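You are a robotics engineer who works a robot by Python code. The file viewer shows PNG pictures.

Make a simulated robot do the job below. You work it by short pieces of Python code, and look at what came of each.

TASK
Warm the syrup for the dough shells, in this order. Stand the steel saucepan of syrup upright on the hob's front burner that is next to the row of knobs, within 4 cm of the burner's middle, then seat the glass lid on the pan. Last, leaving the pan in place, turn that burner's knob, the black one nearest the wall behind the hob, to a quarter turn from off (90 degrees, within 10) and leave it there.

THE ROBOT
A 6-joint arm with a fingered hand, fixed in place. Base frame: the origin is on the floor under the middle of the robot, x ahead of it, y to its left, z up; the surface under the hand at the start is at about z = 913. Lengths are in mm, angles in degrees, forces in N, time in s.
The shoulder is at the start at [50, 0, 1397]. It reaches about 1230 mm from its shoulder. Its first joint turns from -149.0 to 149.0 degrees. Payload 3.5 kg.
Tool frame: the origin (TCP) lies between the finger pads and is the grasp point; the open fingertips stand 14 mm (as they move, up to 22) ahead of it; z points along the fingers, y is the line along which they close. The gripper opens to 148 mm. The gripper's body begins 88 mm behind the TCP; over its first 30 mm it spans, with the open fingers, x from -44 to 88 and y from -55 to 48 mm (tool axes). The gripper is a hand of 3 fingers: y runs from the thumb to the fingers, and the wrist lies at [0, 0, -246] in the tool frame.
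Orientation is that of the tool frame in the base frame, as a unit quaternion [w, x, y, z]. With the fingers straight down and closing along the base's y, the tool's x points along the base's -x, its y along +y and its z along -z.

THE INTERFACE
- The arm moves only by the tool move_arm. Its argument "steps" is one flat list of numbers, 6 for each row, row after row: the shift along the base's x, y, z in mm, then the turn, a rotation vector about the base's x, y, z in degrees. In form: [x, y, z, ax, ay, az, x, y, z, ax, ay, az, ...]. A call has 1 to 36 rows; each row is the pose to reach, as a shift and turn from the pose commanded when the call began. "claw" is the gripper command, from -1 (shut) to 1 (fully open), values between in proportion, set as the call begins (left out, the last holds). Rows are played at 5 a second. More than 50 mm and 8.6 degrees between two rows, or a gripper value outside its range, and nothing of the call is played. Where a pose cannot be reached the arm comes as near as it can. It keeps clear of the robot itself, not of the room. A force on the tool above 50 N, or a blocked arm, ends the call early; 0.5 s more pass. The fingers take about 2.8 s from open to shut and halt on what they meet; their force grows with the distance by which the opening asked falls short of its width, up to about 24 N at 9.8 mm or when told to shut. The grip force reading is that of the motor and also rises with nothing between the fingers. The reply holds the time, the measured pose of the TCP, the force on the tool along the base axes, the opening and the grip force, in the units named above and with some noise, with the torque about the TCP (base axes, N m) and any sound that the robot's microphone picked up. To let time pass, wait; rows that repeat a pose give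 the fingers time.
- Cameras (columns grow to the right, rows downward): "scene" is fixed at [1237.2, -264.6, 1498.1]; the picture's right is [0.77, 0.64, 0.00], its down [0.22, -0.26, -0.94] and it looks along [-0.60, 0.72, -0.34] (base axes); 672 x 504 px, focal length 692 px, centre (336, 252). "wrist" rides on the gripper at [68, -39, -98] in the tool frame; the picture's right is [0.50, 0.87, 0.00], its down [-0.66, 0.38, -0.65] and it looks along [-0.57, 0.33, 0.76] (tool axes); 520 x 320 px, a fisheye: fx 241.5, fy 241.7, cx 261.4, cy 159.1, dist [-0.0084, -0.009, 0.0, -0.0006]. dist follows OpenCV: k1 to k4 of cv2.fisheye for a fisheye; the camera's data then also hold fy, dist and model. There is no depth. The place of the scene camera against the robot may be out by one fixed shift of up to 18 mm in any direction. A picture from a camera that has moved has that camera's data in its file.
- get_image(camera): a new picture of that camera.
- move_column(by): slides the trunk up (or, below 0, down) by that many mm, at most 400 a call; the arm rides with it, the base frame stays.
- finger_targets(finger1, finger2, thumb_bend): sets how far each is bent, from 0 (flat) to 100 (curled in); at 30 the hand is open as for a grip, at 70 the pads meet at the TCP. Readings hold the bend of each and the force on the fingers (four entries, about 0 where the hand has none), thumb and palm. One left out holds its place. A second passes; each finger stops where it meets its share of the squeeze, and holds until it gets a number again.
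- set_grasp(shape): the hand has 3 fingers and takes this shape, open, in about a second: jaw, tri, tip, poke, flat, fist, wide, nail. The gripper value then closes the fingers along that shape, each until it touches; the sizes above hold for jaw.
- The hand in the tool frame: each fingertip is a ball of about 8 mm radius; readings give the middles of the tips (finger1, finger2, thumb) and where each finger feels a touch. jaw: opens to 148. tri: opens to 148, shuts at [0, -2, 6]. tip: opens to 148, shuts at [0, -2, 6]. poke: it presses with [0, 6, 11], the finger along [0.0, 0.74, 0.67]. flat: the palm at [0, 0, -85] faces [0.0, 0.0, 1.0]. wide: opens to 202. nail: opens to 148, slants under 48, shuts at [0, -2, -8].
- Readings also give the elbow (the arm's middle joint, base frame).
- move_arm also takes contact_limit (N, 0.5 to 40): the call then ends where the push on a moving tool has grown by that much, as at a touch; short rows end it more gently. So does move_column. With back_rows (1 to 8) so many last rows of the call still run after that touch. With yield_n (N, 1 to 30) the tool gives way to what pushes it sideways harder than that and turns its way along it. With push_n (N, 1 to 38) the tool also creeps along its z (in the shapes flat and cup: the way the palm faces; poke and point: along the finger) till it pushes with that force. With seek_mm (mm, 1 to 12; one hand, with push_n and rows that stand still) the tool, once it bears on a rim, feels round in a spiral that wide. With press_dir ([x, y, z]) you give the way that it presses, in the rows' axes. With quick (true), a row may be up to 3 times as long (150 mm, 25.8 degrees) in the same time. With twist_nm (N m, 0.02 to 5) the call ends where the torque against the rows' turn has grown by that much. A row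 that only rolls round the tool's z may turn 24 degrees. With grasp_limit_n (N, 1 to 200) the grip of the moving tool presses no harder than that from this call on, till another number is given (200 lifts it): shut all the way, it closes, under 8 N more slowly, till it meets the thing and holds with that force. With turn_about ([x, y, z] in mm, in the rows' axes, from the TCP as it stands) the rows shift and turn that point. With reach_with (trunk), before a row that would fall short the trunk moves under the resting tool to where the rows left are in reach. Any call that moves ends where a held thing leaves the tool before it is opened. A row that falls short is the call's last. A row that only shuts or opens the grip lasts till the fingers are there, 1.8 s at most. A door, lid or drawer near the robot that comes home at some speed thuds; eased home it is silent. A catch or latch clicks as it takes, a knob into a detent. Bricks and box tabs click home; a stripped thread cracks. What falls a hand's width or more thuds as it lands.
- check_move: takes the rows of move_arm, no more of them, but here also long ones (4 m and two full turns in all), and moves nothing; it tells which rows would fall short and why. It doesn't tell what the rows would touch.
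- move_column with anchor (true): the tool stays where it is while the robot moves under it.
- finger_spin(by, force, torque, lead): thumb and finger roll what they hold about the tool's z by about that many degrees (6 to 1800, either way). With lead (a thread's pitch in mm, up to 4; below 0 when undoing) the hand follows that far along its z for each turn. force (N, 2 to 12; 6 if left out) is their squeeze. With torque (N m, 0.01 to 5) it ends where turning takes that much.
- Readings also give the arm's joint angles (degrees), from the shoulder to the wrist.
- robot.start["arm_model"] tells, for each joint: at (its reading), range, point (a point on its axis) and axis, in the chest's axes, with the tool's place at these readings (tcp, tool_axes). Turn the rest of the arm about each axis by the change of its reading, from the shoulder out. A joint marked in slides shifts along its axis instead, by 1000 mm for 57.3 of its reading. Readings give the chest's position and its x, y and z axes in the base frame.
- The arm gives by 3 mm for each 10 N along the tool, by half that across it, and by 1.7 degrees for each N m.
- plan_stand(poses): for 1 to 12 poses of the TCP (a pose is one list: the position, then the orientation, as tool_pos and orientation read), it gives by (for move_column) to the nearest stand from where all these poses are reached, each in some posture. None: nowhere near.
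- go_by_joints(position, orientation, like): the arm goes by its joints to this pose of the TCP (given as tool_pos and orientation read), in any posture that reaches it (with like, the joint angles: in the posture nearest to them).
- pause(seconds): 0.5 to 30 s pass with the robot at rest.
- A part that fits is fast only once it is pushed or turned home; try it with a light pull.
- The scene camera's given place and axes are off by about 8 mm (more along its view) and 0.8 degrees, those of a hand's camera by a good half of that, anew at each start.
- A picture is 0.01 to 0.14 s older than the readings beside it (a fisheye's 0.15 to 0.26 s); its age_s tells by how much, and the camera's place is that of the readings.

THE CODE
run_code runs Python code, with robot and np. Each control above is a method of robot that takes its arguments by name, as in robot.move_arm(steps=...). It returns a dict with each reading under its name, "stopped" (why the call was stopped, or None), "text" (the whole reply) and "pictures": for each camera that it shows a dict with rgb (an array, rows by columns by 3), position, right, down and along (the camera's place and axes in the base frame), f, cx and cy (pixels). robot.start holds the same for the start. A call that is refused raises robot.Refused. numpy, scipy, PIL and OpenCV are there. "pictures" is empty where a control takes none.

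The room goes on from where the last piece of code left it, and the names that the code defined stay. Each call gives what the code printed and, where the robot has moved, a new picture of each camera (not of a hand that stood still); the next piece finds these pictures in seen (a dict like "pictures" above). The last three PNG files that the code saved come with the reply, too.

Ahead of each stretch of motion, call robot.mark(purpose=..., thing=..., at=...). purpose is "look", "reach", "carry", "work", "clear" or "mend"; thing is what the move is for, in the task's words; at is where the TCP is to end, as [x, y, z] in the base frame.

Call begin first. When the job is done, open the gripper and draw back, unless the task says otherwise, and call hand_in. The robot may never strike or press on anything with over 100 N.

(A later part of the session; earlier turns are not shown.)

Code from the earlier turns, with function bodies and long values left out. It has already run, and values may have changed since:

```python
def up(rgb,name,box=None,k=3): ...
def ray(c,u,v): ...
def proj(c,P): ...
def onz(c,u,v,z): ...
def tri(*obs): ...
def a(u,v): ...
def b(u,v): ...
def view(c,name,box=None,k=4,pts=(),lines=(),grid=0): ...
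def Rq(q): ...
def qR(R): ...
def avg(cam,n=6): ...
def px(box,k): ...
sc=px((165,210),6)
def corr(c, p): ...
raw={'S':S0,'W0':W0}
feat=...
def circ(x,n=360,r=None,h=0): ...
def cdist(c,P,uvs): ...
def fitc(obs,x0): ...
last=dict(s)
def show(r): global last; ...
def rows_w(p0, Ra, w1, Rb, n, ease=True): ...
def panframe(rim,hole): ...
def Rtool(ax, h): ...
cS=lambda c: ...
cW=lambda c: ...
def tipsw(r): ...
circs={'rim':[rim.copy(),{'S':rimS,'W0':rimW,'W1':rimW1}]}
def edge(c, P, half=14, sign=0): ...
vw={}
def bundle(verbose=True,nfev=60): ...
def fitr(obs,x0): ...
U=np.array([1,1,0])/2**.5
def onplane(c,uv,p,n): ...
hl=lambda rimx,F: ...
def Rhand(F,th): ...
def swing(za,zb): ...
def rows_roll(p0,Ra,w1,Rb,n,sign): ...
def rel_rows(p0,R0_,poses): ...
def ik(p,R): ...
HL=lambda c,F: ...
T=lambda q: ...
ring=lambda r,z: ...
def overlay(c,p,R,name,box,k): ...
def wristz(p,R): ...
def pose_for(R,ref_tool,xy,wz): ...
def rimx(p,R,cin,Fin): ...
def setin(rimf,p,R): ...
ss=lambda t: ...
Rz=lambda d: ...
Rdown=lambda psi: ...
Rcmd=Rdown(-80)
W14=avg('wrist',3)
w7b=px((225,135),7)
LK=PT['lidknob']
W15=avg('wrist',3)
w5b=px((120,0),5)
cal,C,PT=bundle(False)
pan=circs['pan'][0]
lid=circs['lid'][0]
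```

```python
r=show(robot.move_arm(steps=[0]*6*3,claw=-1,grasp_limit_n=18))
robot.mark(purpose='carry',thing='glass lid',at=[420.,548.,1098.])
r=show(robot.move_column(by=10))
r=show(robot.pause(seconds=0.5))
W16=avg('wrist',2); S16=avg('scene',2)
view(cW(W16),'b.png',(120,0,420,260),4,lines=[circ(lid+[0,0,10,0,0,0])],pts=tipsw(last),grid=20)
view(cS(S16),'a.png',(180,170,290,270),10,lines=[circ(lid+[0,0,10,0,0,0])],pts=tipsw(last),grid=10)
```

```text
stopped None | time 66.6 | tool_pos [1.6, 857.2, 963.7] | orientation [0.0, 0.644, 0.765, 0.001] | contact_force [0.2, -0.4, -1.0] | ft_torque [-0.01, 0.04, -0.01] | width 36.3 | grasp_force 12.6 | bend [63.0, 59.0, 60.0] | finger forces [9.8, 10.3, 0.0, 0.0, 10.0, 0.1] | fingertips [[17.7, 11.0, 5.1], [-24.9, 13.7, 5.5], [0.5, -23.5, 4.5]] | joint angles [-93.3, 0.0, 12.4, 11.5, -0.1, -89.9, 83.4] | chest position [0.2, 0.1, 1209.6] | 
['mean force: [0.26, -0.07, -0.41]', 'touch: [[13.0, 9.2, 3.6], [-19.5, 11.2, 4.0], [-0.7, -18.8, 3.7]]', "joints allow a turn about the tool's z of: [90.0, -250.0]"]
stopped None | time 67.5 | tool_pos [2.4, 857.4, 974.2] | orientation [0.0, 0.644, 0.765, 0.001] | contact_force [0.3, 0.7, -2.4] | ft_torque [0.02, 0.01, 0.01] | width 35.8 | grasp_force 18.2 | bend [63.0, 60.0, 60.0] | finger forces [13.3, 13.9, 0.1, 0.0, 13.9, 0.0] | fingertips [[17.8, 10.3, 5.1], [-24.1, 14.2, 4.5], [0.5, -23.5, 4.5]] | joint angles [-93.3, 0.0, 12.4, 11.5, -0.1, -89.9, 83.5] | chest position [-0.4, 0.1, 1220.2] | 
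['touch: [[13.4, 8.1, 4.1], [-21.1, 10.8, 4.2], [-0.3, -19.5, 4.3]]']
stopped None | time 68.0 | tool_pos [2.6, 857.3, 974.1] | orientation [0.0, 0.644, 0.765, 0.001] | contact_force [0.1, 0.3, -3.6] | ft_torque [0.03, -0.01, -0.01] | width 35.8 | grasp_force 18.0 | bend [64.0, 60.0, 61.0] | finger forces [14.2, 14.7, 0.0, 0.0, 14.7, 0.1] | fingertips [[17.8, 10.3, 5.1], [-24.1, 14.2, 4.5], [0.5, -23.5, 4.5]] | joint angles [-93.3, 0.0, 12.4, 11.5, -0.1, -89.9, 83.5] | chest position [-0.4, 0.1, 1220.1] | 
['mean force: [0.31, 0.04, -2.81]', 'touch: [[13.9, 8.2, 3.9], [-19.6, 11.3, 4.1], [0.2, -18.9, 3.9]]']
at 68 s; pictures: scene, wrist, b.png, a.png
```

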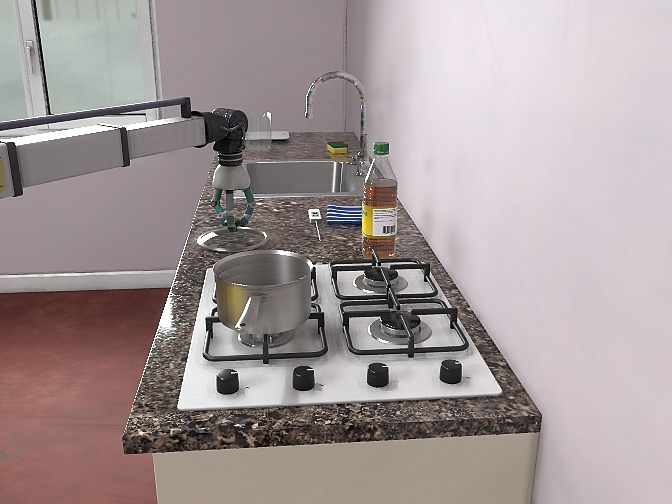

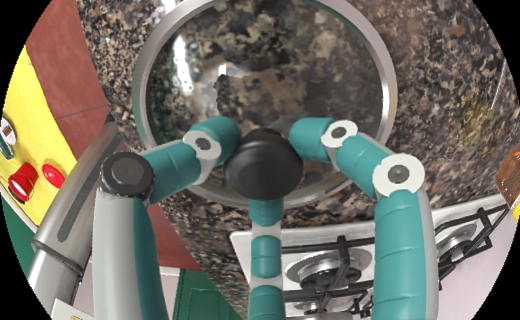

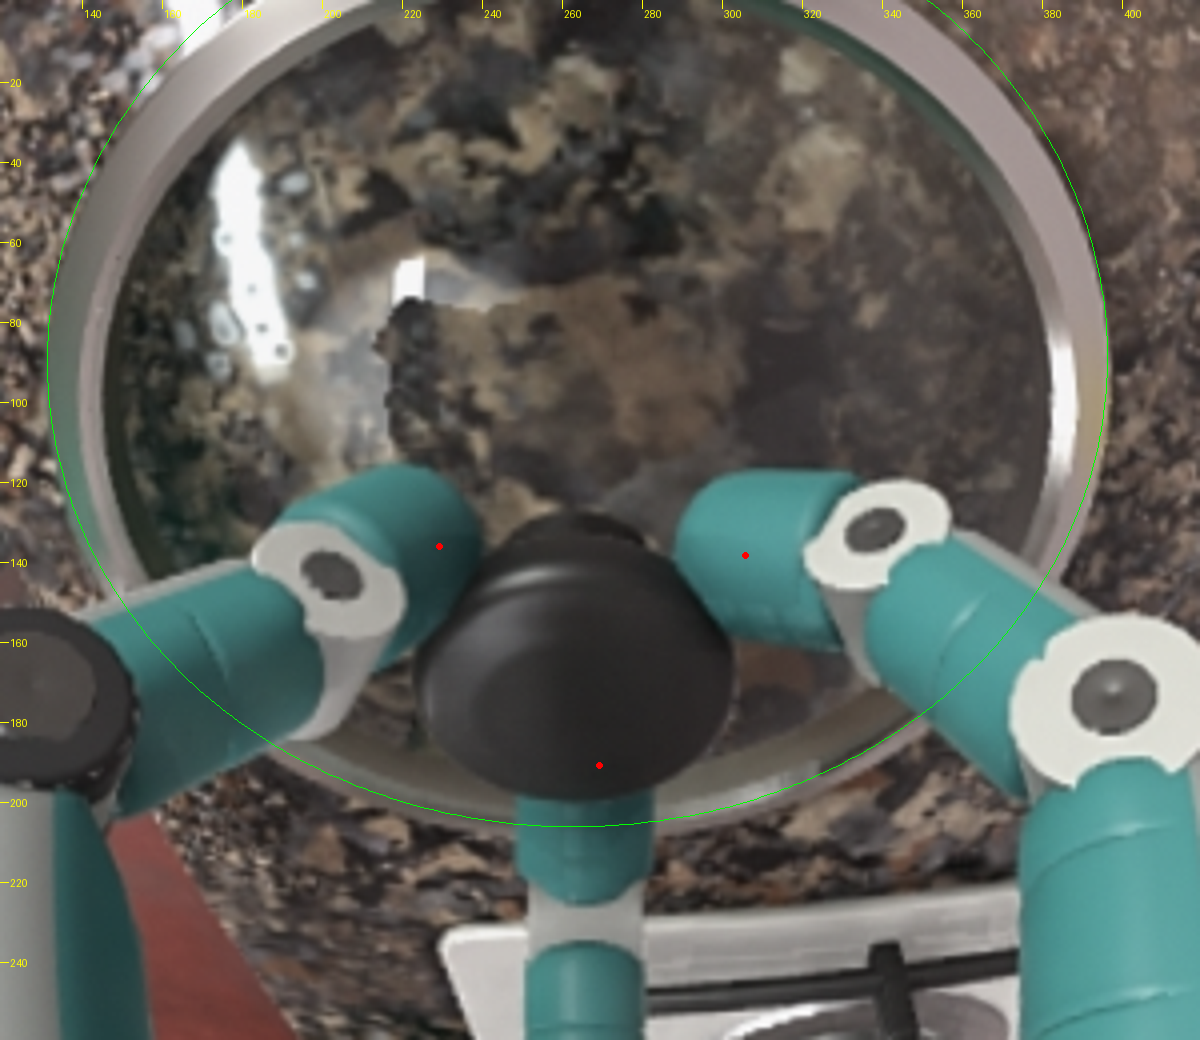

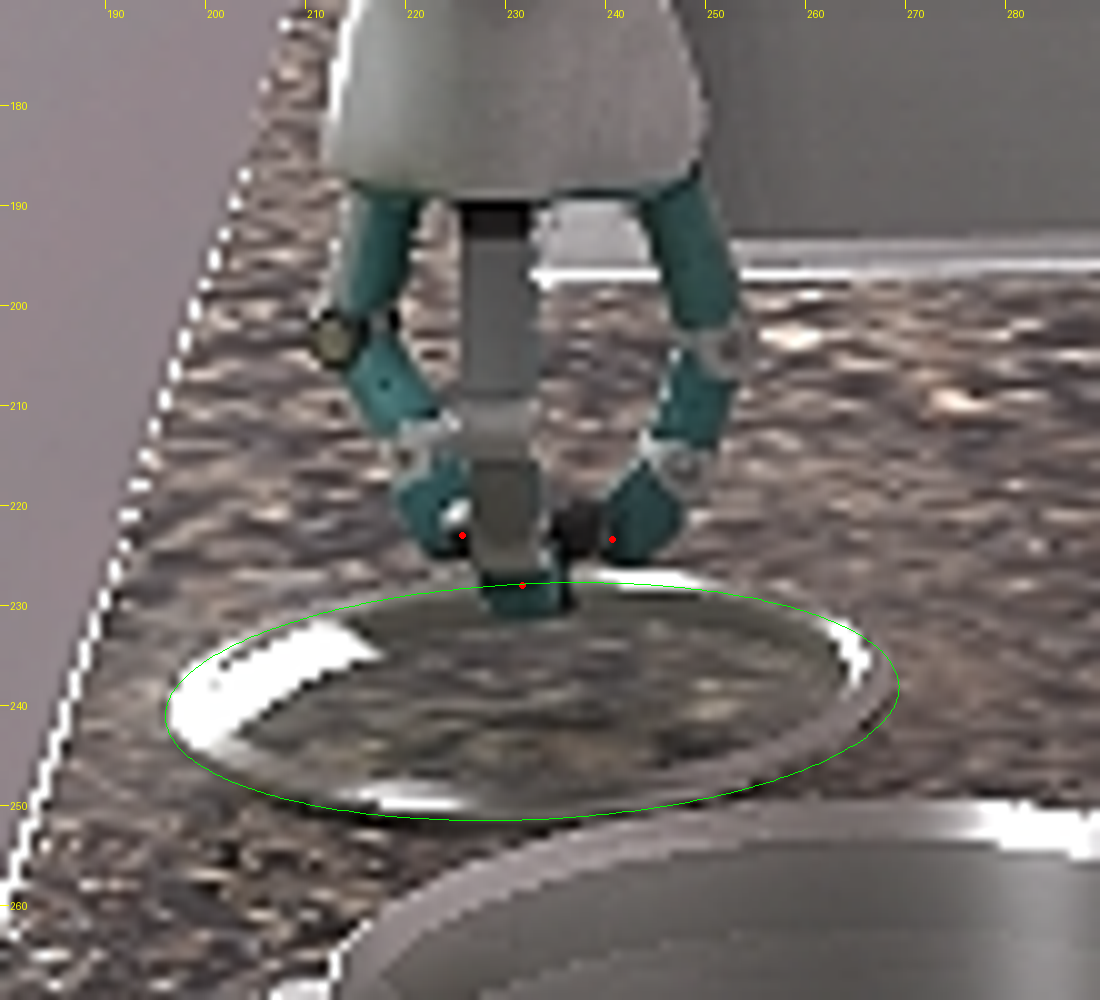

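```python
r=show(robot.move_column(by=155))
pcmd=np.array([0.4,857.,r['tool_pos'][2]])
tgt=pan[:2]-np.array([1,-2.5])
st=rows_w(pcmd,Rcmd,tgt,Rcmd,18); st+=st[-6:]*2
if not r['stopped'] and min(r['finger forces'][0],r['finger forces'][1],r['finger forces'][4])>5:
    r=show(robot.move_arm(steps=st)); pcmd=pcmd+st[-6:-3]
W17=avg('wrist',3); S17=avg('scene',3)
lidn=np.r_[np.array(r['tool_pos'])+[1,-2.5,-42.3],0,0,lid[5]]
view(cW(W17),'b.png',(110,0,420,260),5,lines=[circ(lidn),circ(pan)],grid=20)
view(cS(S17),'a.png',(190,170,340,310),9,lines=[circ(lidn),circ(pan)],grid=10)
```

```text
stopped None | time 70.1 | tool_pos [2.8, 857.6, 1130.5] | orientation [0.0, 0.644, 0.765, 0.001] | contact_force [0.3, 0.1, -2.9] | ft_torque [0.05, 0.01, -0.01] | width 36.1 | grasp_force 18.1 | bend [64.0, 60.0, 61.0] | finger forces [14.0, 15.0, 0.1, 0.0, 15.2, 0.0] | fingertips [[17.8, 10.3, 5.1], [-24.1, 14.2, 4.5], [0.5, -23.5, 4.5]] | joint angles [-93.2, 0.0, 12.4, 11.5, -0.1, -89.9, 83.4] | chest position [-0.3, -0.2, 1376.0] | 
['touch: [[14.1, 6.8, 4.1], [-19.9, 11.0, 4.0], [-0.3, -19.0, 3.6]]']
stopped None | time 74.6 | tool_pos [421.0, 550.5, 1129.4] | orientation [0.0, 0.644, 0.765, 0.001] | contact_force [-0.5, 0.0, -1.9] | ft_torque [0.03, 0.02, 0.01] | width 35.9 | grasp_force 18.0 | bend [64.0, 60.0, 61.0] | finger forces [14.0, 14.9, 0.0, 0.0, 15.8, 0.1] | fingertips [[17.8, 10.3, 5.1], [-23.2, 12.7, 5.2], [0.5, -23.5, 4.5]] | joint angles [-56.0, 0.0, 6.8, 6.0, 0.0, -89.9, 46.2] | chest position [-0.2, -0.0, 1375.6] | 
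['mean force: [0.17, -0.07, -2.61]', 'touch: [[13.4, 8.3, 4.0], [-19.3, 10.5, 3.9], [-0.1, -19.2, 4.2]]', "joints allow a turn about the tool's z of: [120.0, -210.0]"]
at 75 s; pictures: scene, wrist, b.png, a.png
```

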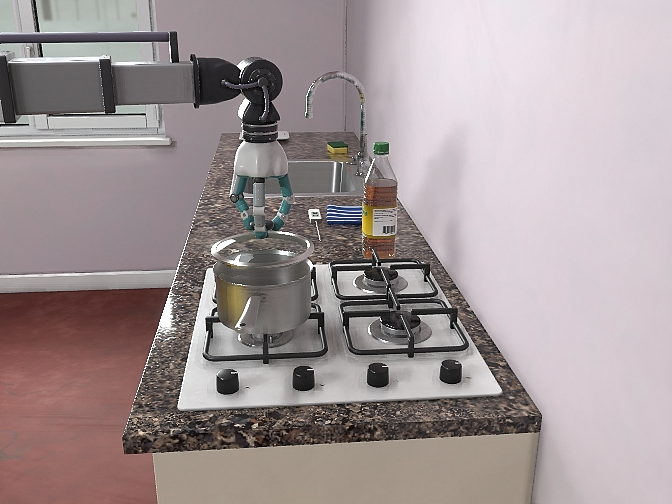

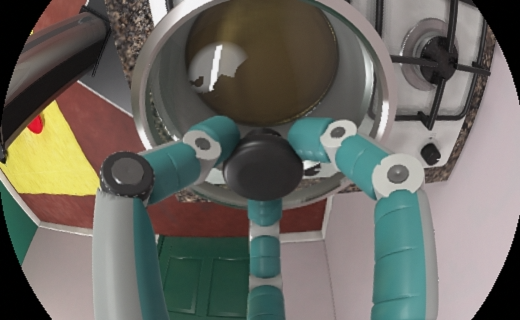

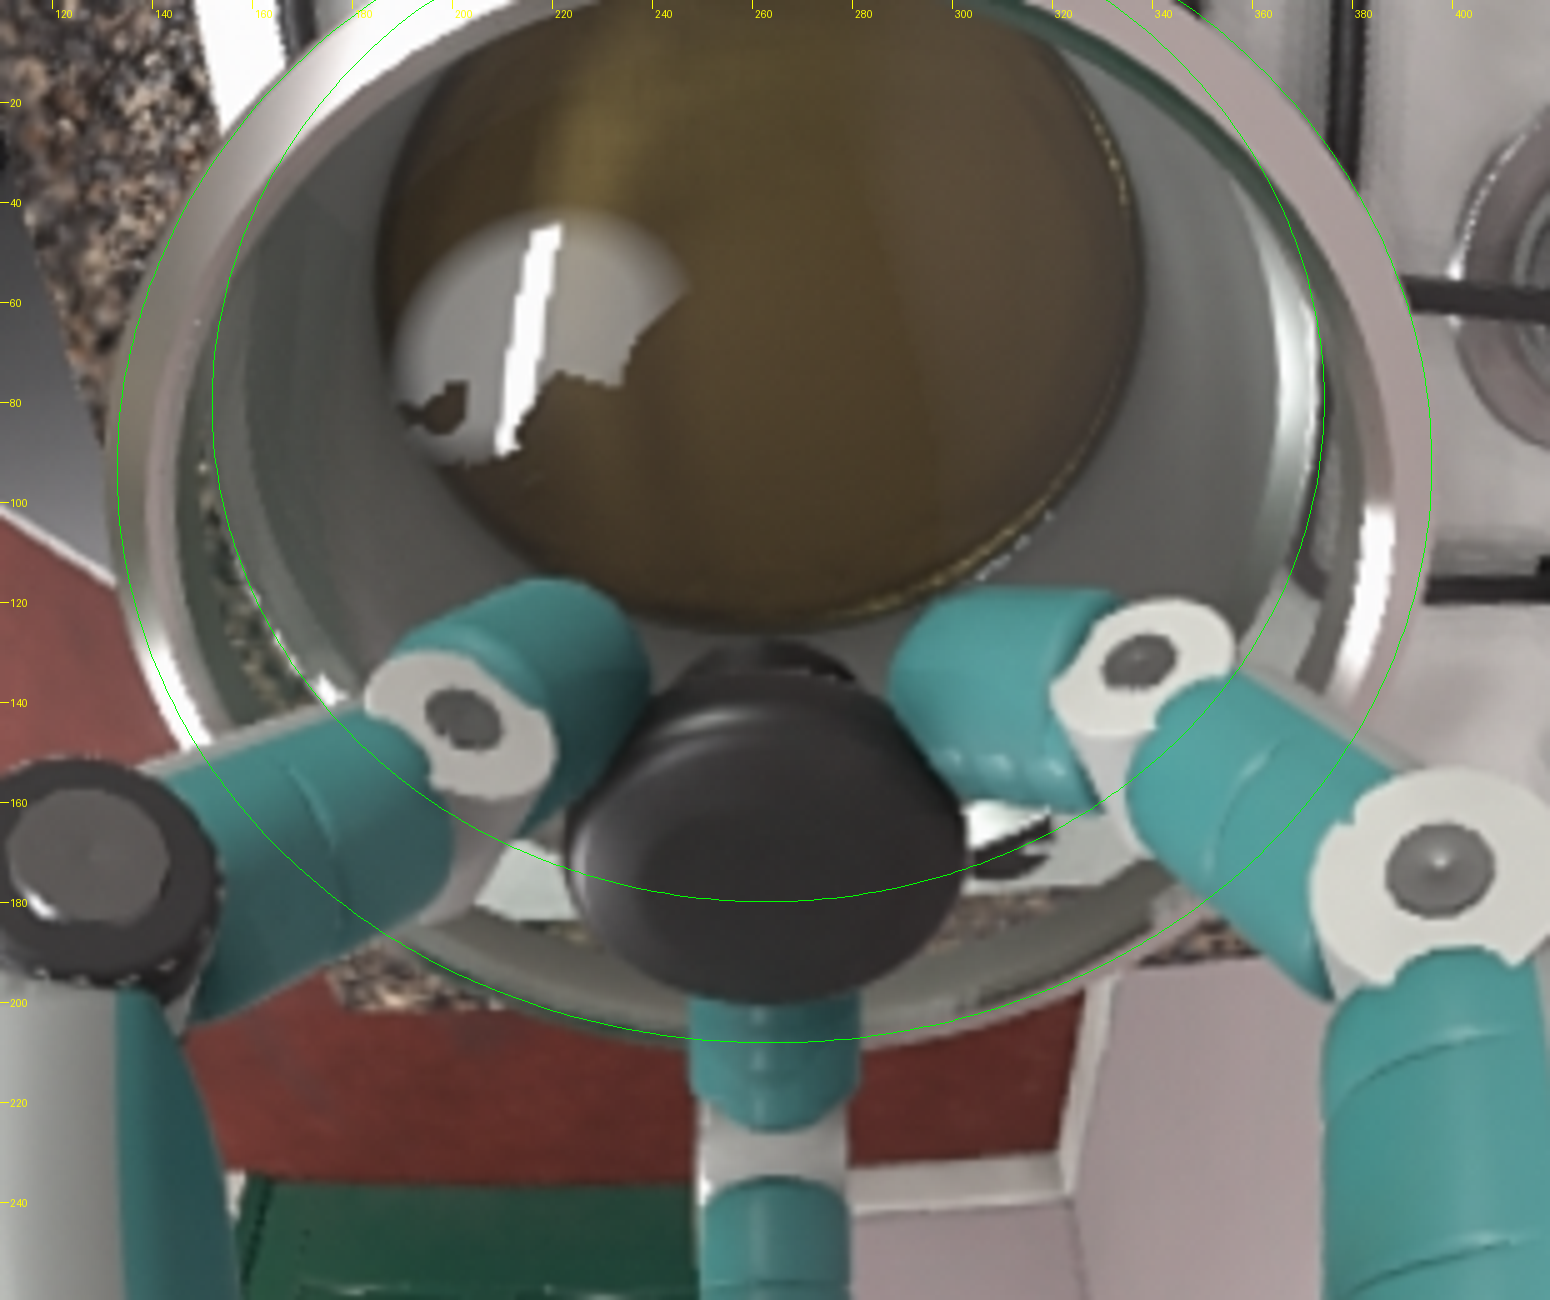

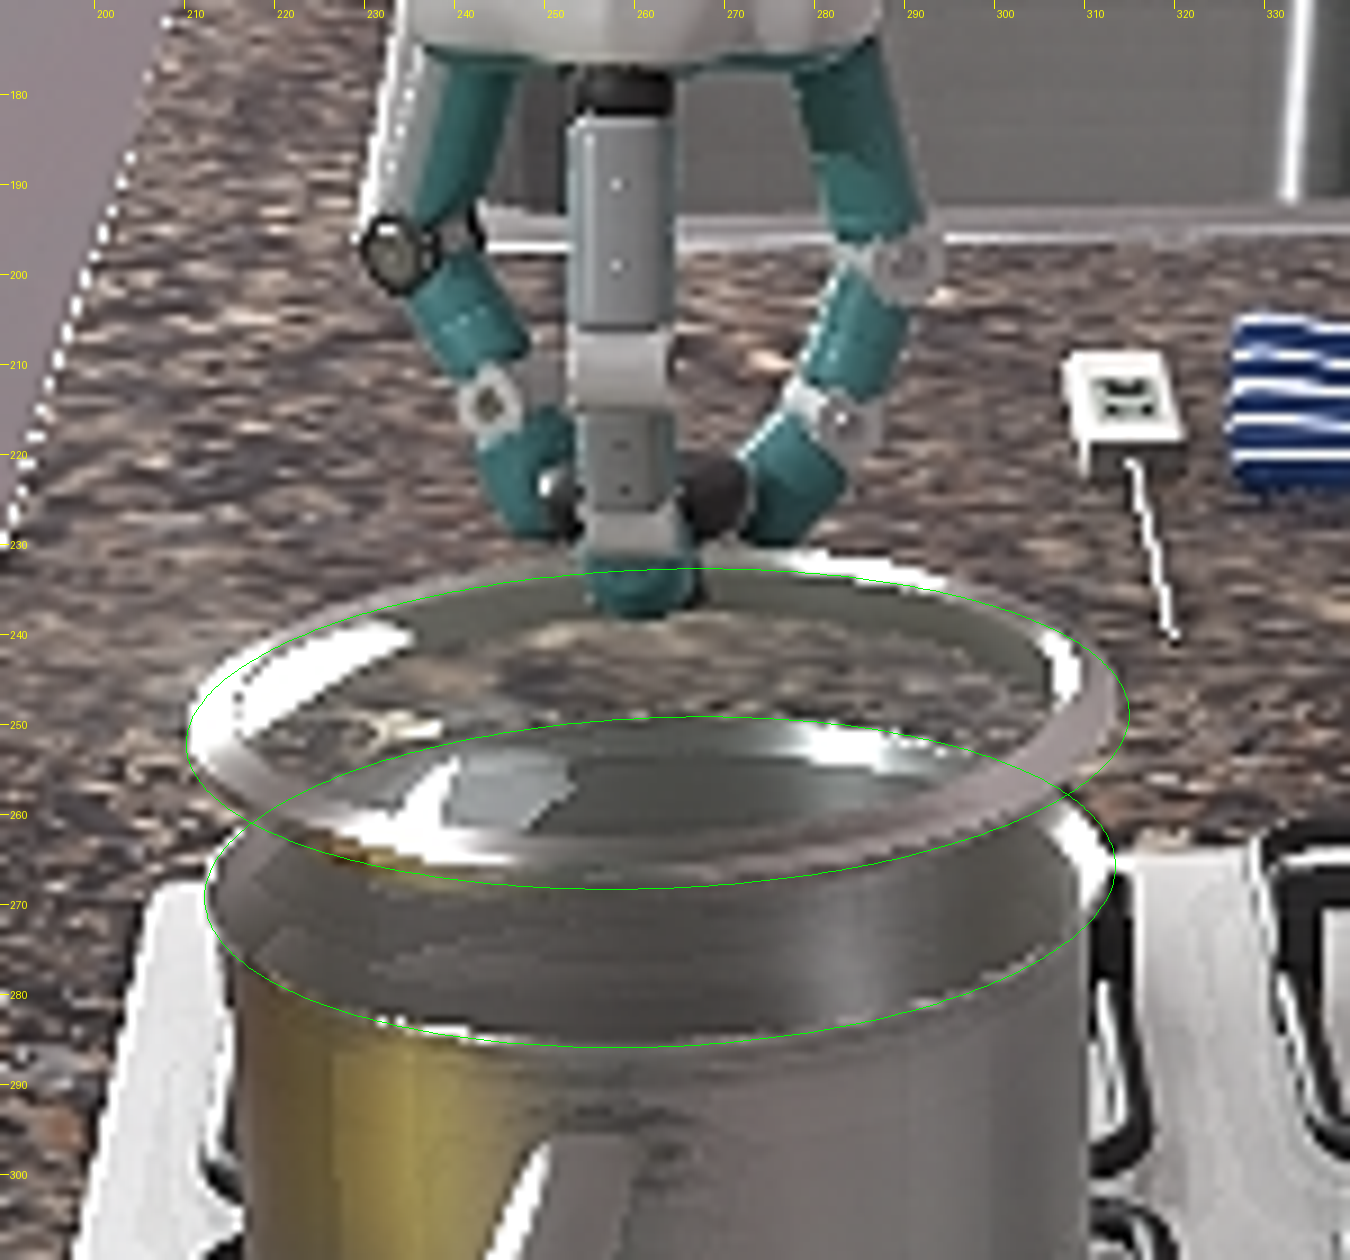

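```python
r=show(robot.move_column(by=-40,contact_limit=5))
r=show(robot.pause(seconds=0.5))
W18=avg('wrist',3); S18=avg('scene',3)
lidn=np.r_[np.array(r['tool_pos'])+[.3,-3,-42.3],0,0,lid[5]]; print(lidn)
view(cW(W18),'b.png',(110,0,420,260),5,lines=[circ(lidn),circ(pan)],grid=20)
view(cS(S18),'a.png',(190,190,340,330),9,grid=10)
```

```text
stopped the force on the tool changed by as much as was asked; the commanded pose is now the measured one | time 77.3 | tool_pos [419.0, 550.7, 1098.0] | orientation [0.0, 0.644, 0.765, 0.0] | contact_force [-0.3, 0.6, -2.3] | ft_torque [0.05, 0.05, 0.04] | width 35.9 | grasp_force 17.8 | bend [64.0, 60.0, 61.0] | finger forces [13.7, 15.3, 0.0, 0.0, 16.3, 0.0] | fingertips [[17.8, 10.3, 5.1], [-23.2, 12.7, 5.2], [0.8, -22.8, 5.0]] | joint angles [-56.1, 0.0, 6.8, 6.0, 0.1, -89.9, 46.3] | chest position [-0.0, 1.0, 1343.9] | 
['touch: [[13.4, 8.3, 4.2], [-21.1, 11.8, 3.7], [-0.6, -19.3, 4.2]]', 'stopped: the force on the tool changed by as much as was asked; the commanded pose is now the measured one']
stopped None | time 77.8 | tool_pos [419.1, 550.9, 1097.9] | orientation [-0.002, 0.645, 0.764, 0.001] | contact_force [-1.4, 1.1, -2.2] | ft_torque [0.06, 0.05, 0.01] | width 35.9 | grasp_force 17.7 | bend [64.0, 60.0, 61.0] | finger forces [13.6, 15.0, 0.0, 0.0, 16.5, 0.0] | fingertips [[17.8, 10.3, 5.1], [-23.2, 12.7, 5.2], [-0.4, -23.9, 5.7]] | joint angles [-56.1, 0.0, 6.8, 6.0, 0.1, -89.9, 46.3] | chest position [0.1, 1.2, 1343.9] | 
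['mean force: [-1.39, 1.05, -2.57]', 'touch: [[14.2, 8.6, 4.2], [-20.5, 10.9, 4.7], [-0.5, -19.1, 3.8]]']
[ 419.4  547.9 1055.6    0.     0.    91.3]
at 78 s; pictures: scene, wrist, b.png, a.png
```

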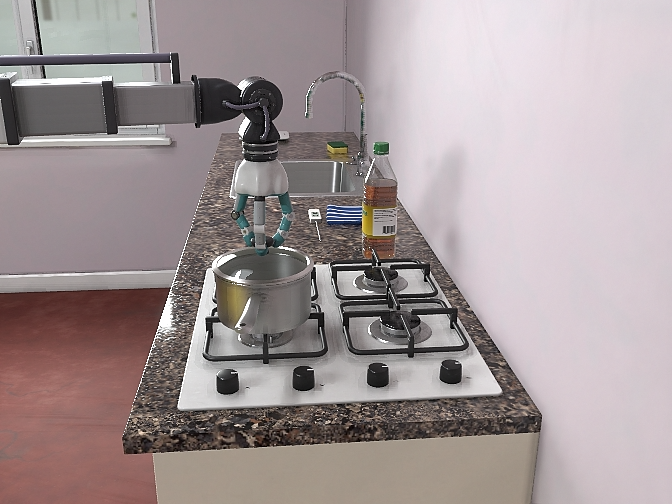

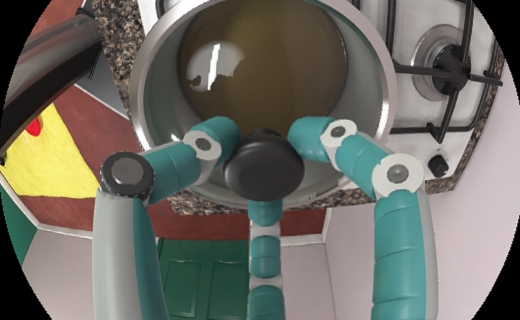

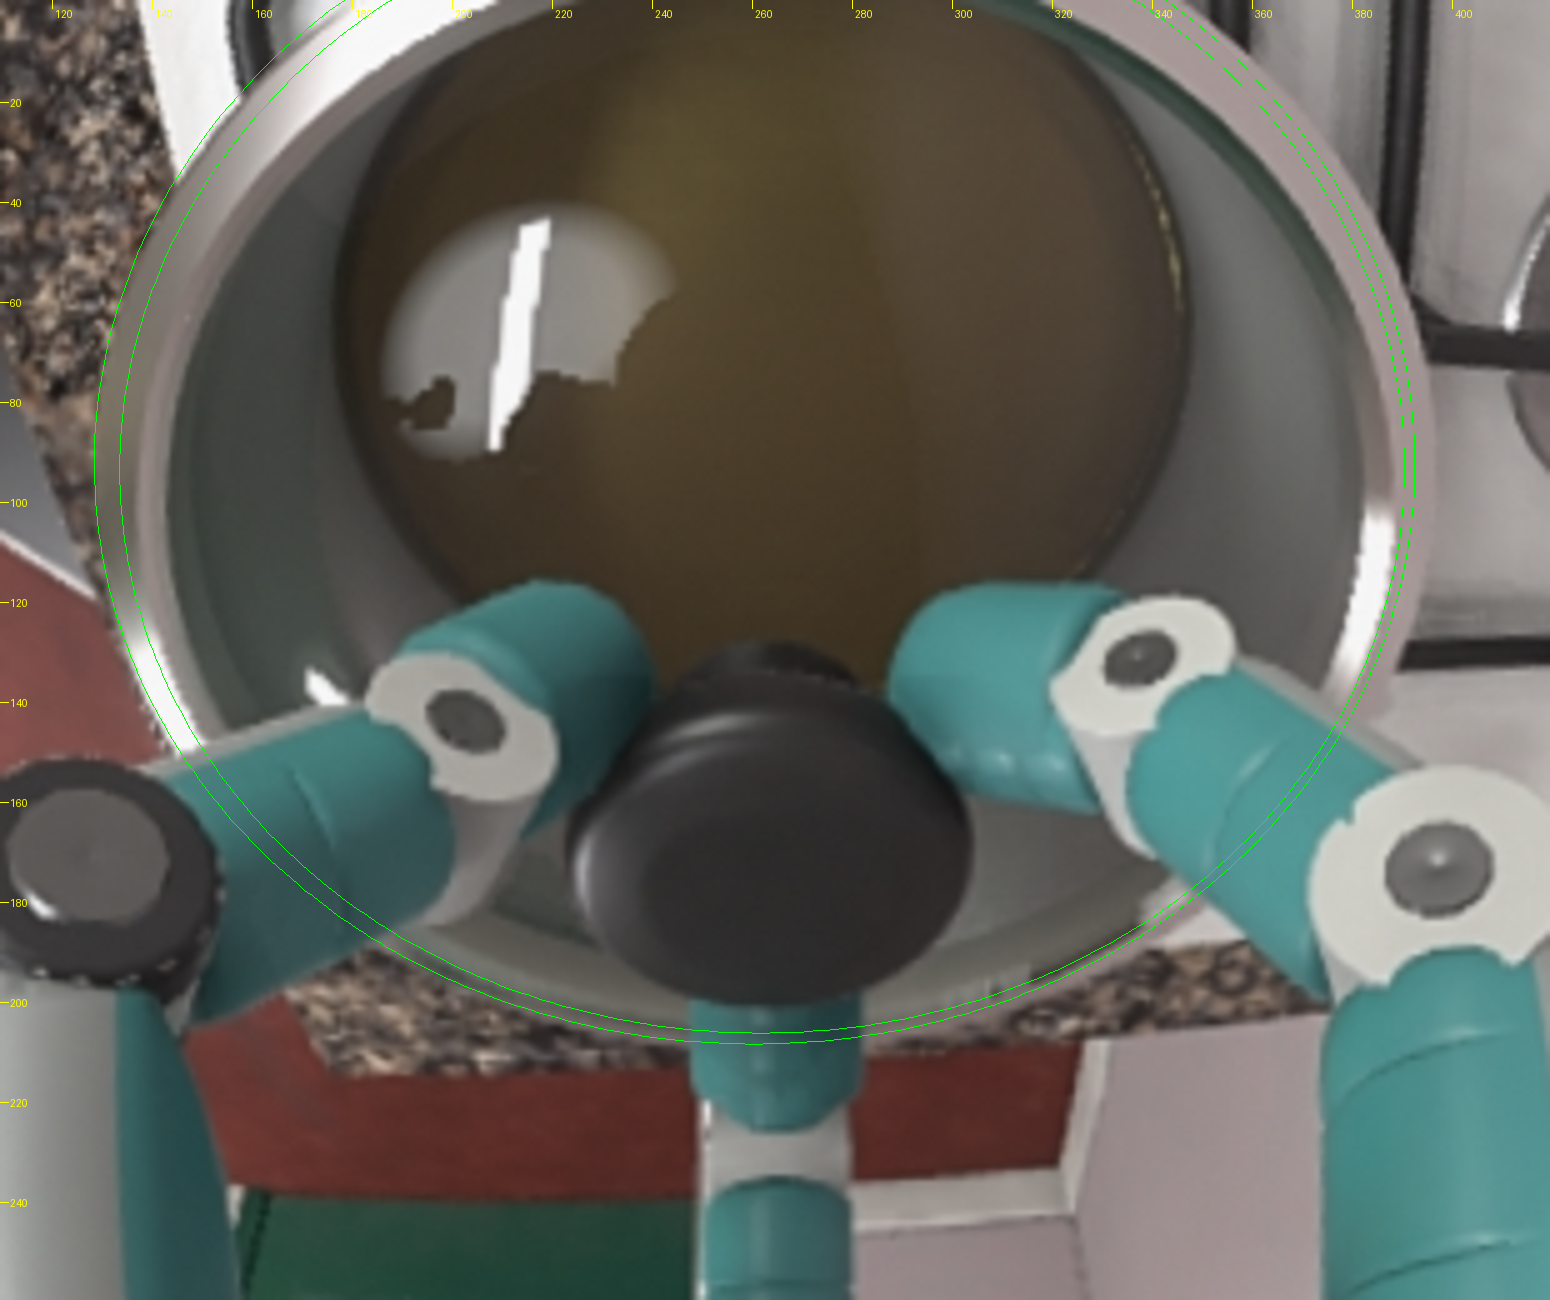

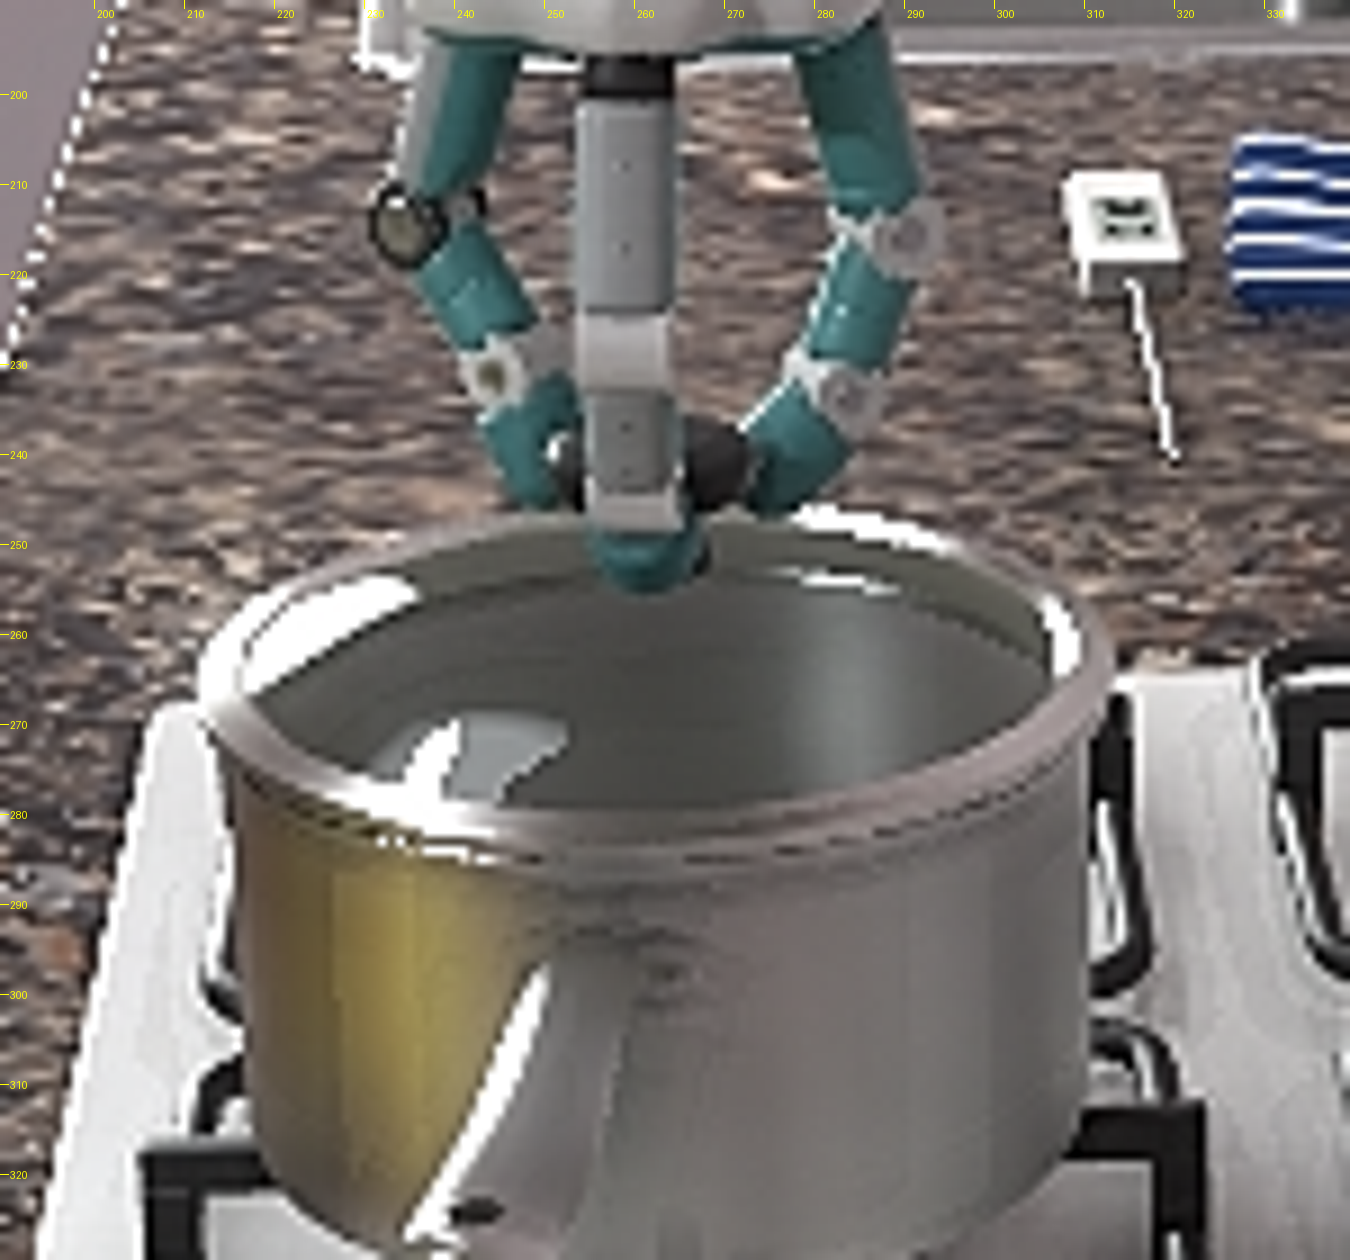

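```python
robot.mark(purpose='work',thing='glass lid',at=[419.,551.,1095.])
r=show(robot.move_column(by=-3))
r=show(robot.pause(seconds=0.5))
S19=avg('scene',3)
view(cS(S19),'a.png',(190,190,340,330),9,grid=10)
```

```text
stopped None | time 78.7 | tool_pos [419.0, 552.0, 1094.4] | orientation [-0.001, 0.645, 0.764, 0.001] | contact_force [-2.0, 1.6, 1.8] | ft_torque [-0.02, -0.01, -0.02] | width 35.9 | grasp_force 18.1 | bend [64.0, 60.0, 61.0] | finger forces [13.6, 14.2, 0.0, 0.1, 17.0, 0.0] | fingertips [[17.8, 10.3, 5.1], [-23.2, 12.7, 5.2], [-0.4, -23.9, 5.7]] | joint angles [-56.2, 0.0, 6.8, 6.0, 0.0, -89.9, 46.4] | chest position [-0.4, -0.6, 1340.5] | 
['touch: [[14.6, 8.5, 3.6], [-19.7, 11.2, 3.4], [-0.2, -18.6, 3.9]]']
stopped None | time 79.2 | tool_pos [419.0, 552.0, 1094.4] | orientation [0.001, 0.644, 0.765, 0.001] | contact_force [-1.8, 1.8, 1.2] | ft_torque [0.0, -0.01, 0.0] | width 35.9 | grasp_force 17.9 | bend [64.0, 60.0, 61.0] | finger forces [13.9, 14.5, 0.0, 0.0, 17.0, 0.0] | fingertips [[17.8, 10.3, 5.1], [-24.4, 13.8, 3.7], [-0.4, -23.9, 5.7]] | joint angles [-56.2, 0.0, 6.8, 6.0, 0.0, -89.9, 46.4] | chest position [-0.3, -0.5, 1340.5] | 
['mean force: [-2.14, 2.24, 1.14]', 'touch: [[13.7, 7.4, 3.7], [-20.2, 10.4, 2.6], [0.1, -19.0, 4.5]]']
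at 79 s; pictures: scene, wrist, a.png
```

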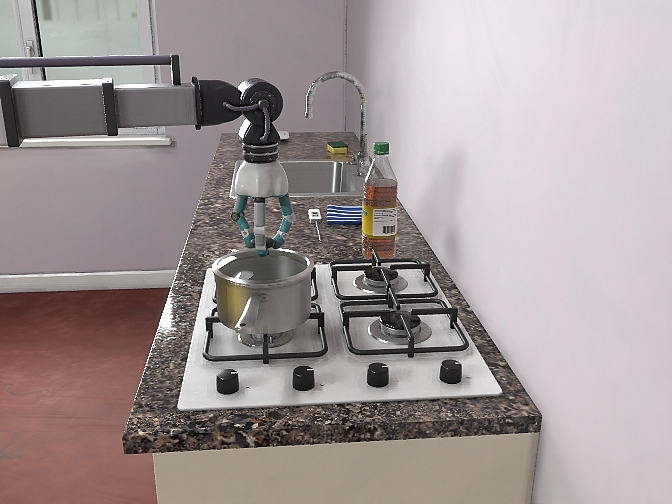

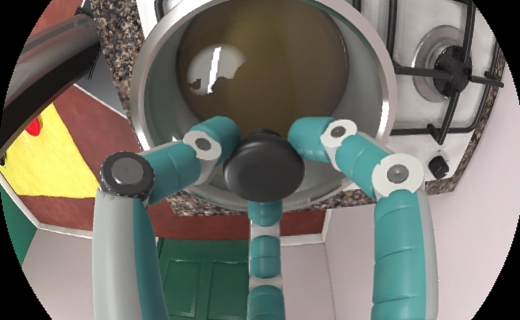

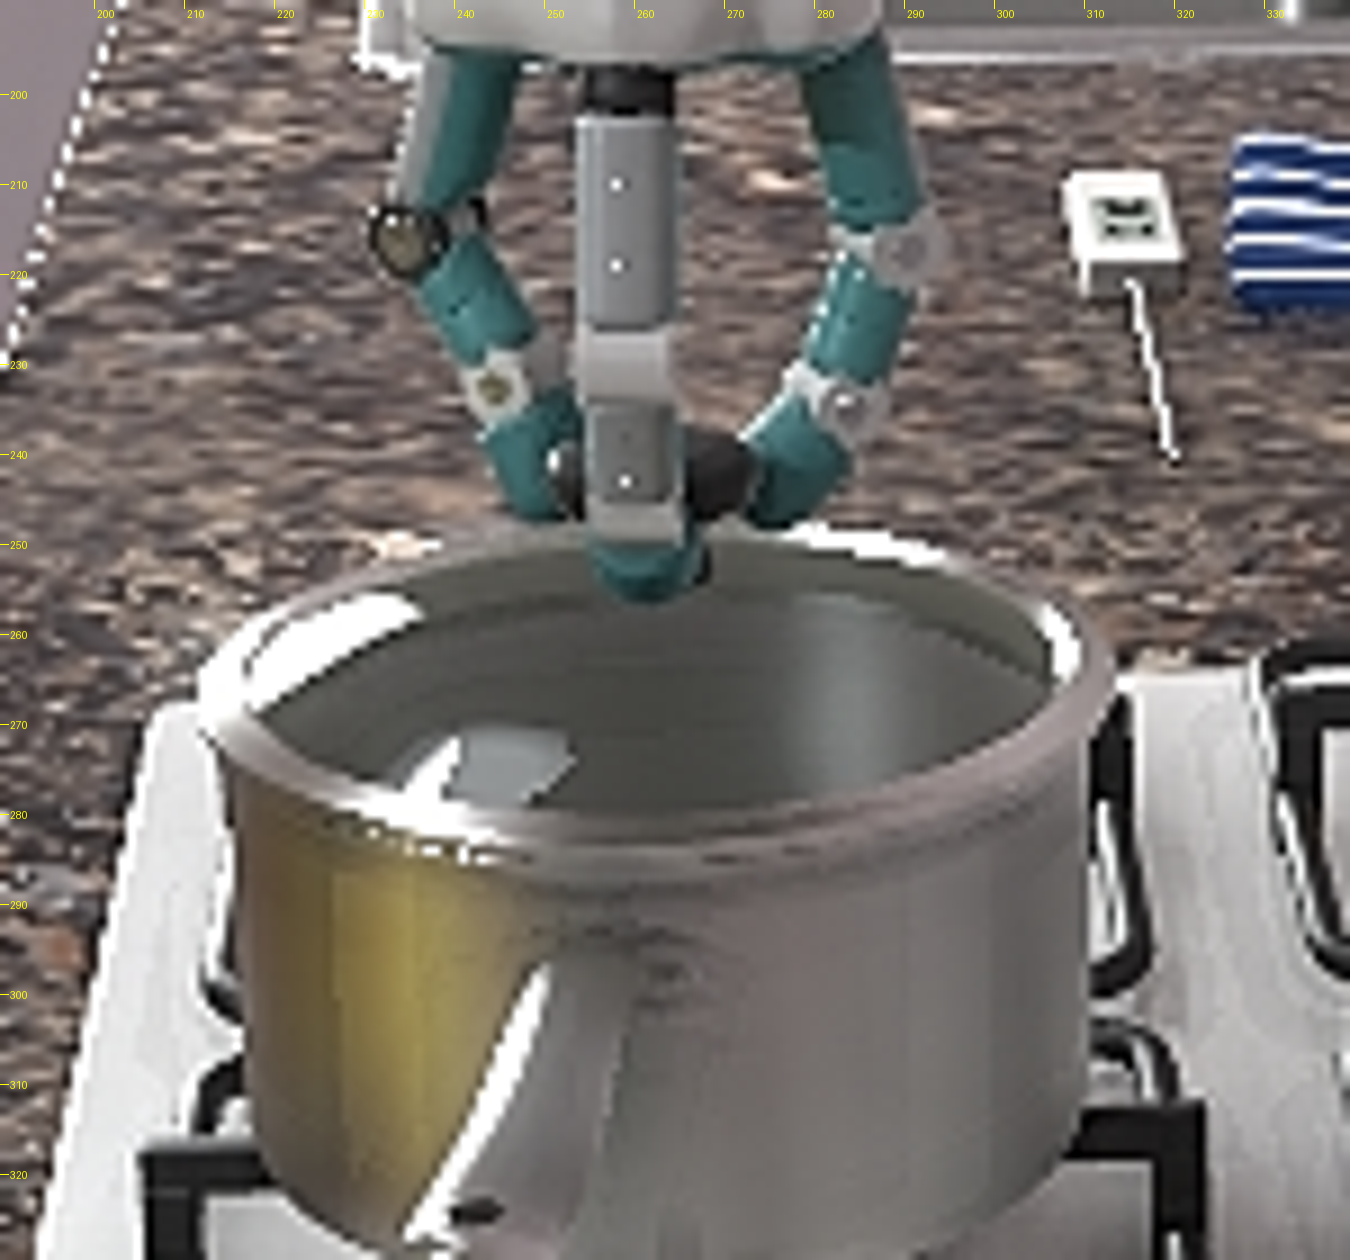

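```python
robot.mark(purpose='clear',thing='glass lid',at=[419.,551.,1132.])
r=show(robot.move_arm(steps=[0]*6,claw=-0.28))
if max(r['finger forces'])<1:
    r=show(robot.move_column(by=38))
    k4=PT['k3']+(PT['k3']-PT['k1'])/2-6.5*U; print(k4)
    robot.mark(purpose='reach',thing='black knob nearest the wall',at=[float(k4[0]),float(k4[1]),942.])
    pc=np.array(r['tool_pos']); Rc=Rq(r['orientation'])
    st=rows_w(pc,Rc,k4,Rdown(-30),13); st+=st[-6:]*2
    r=show(robot.move_arm(steps=st)); pcmd=pc+st[-6:-3]; Rcmd=Rdown(-30)
W20=avg('wrist',3); S20=avg('scene',3)
view(cW(W20),'b.png',None,3,lines=[circ(np.r_[k4,0,0,16])],grid=20)
view(cS(S20),'a.png',(190,210,340,350),9,lines=[circ(pan)],grid=10)
```

```text
stopped None | time 81.2 | tool_pos [419.1, 552.0, 1095.9] | orientation [0.0, 0.644, 0.765, 0.001] | contact_force [0.5, 0.0, 0.2] | ft_torque [0.04, 0.03, 0.02] | width 73.5 | grasp_force 0.0 | bend [50.0, 49.0, 50.0] | finger forces [0.0, 0.1, 0.0, 0.1, 0.0, 0.0] | fingertips [[38.4, 22.4, 6.2], [-39.7, 22.7, 6.0], [-0.1, -44.0, 6.5]] | joint angles [-56.2, 0.0, 6.8, 6.0, 0.0, -89.9, 46.3] | chest position [0.0, -0.7, 1340.1] | 
['mean force: [-0.56, 0.3, 0.2]', "joints allow a turn about the tool's z of: [120.0, -210.0]"]
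stopped None | time 82.3 | tool_pos [419.4, 552.0, 1133.2] | orientation [0.0, 0.644, 0.765, 0.001] | contact_force [0.4, -0.7, 0.1] | ft_torque [0.02, 0.01, -0.04] | width 73.2 | grasp_force 0.1 | bend [50.0, 50.0, 50.0] | finger forces [0.1, 0.0, 0.0, 0.1, 0.0, 0.1] | fingertips [[39.2, 22.1, 5.9], [-38.8, 23.4, 6.1], [-0.1, -44.0, 6.5]] | joint angles [-56.2, 0.0, 6.8, 6.0, 0.0, -89.9, 46.4] | chest position [-0.3, 0.7, 1378.9] | 
[]
[762.4 627.6 948.3]
stopped None | time 85.5 | tool_pos [762.9, 627.3, 1134.4] | orientation [0.001, 0.259, 0.966, 0.0] | contact_force [-0.3, 0.0, -0.5] | ft_torque [-0.01, -0.01, 0.01] | width 73.2 | grasp_force 0.0 | bend [50.0, 50.0, 50.0] | finger forces [0.1, 0.0, 0.1, 0.1, 0.0, 0.0] | fingertips [[39.2, 22.1, 5.9], [-38.8, 23.4, 6.1], [-0.1, -44.0, 6.5]] | joint angles [-41.4, 0.0, 15.0, 14.2, 0.0, -90.0, -18.6] | chest position [-0.4, 0.5, 1379.3] | 
['mean force: [-0.16, 0.03, -0.09]', "joints allow a turn about the tool's z of: [190.0, -150.0]"]
at 86 s; pictures: scene, wrist, b.png, a.png
```

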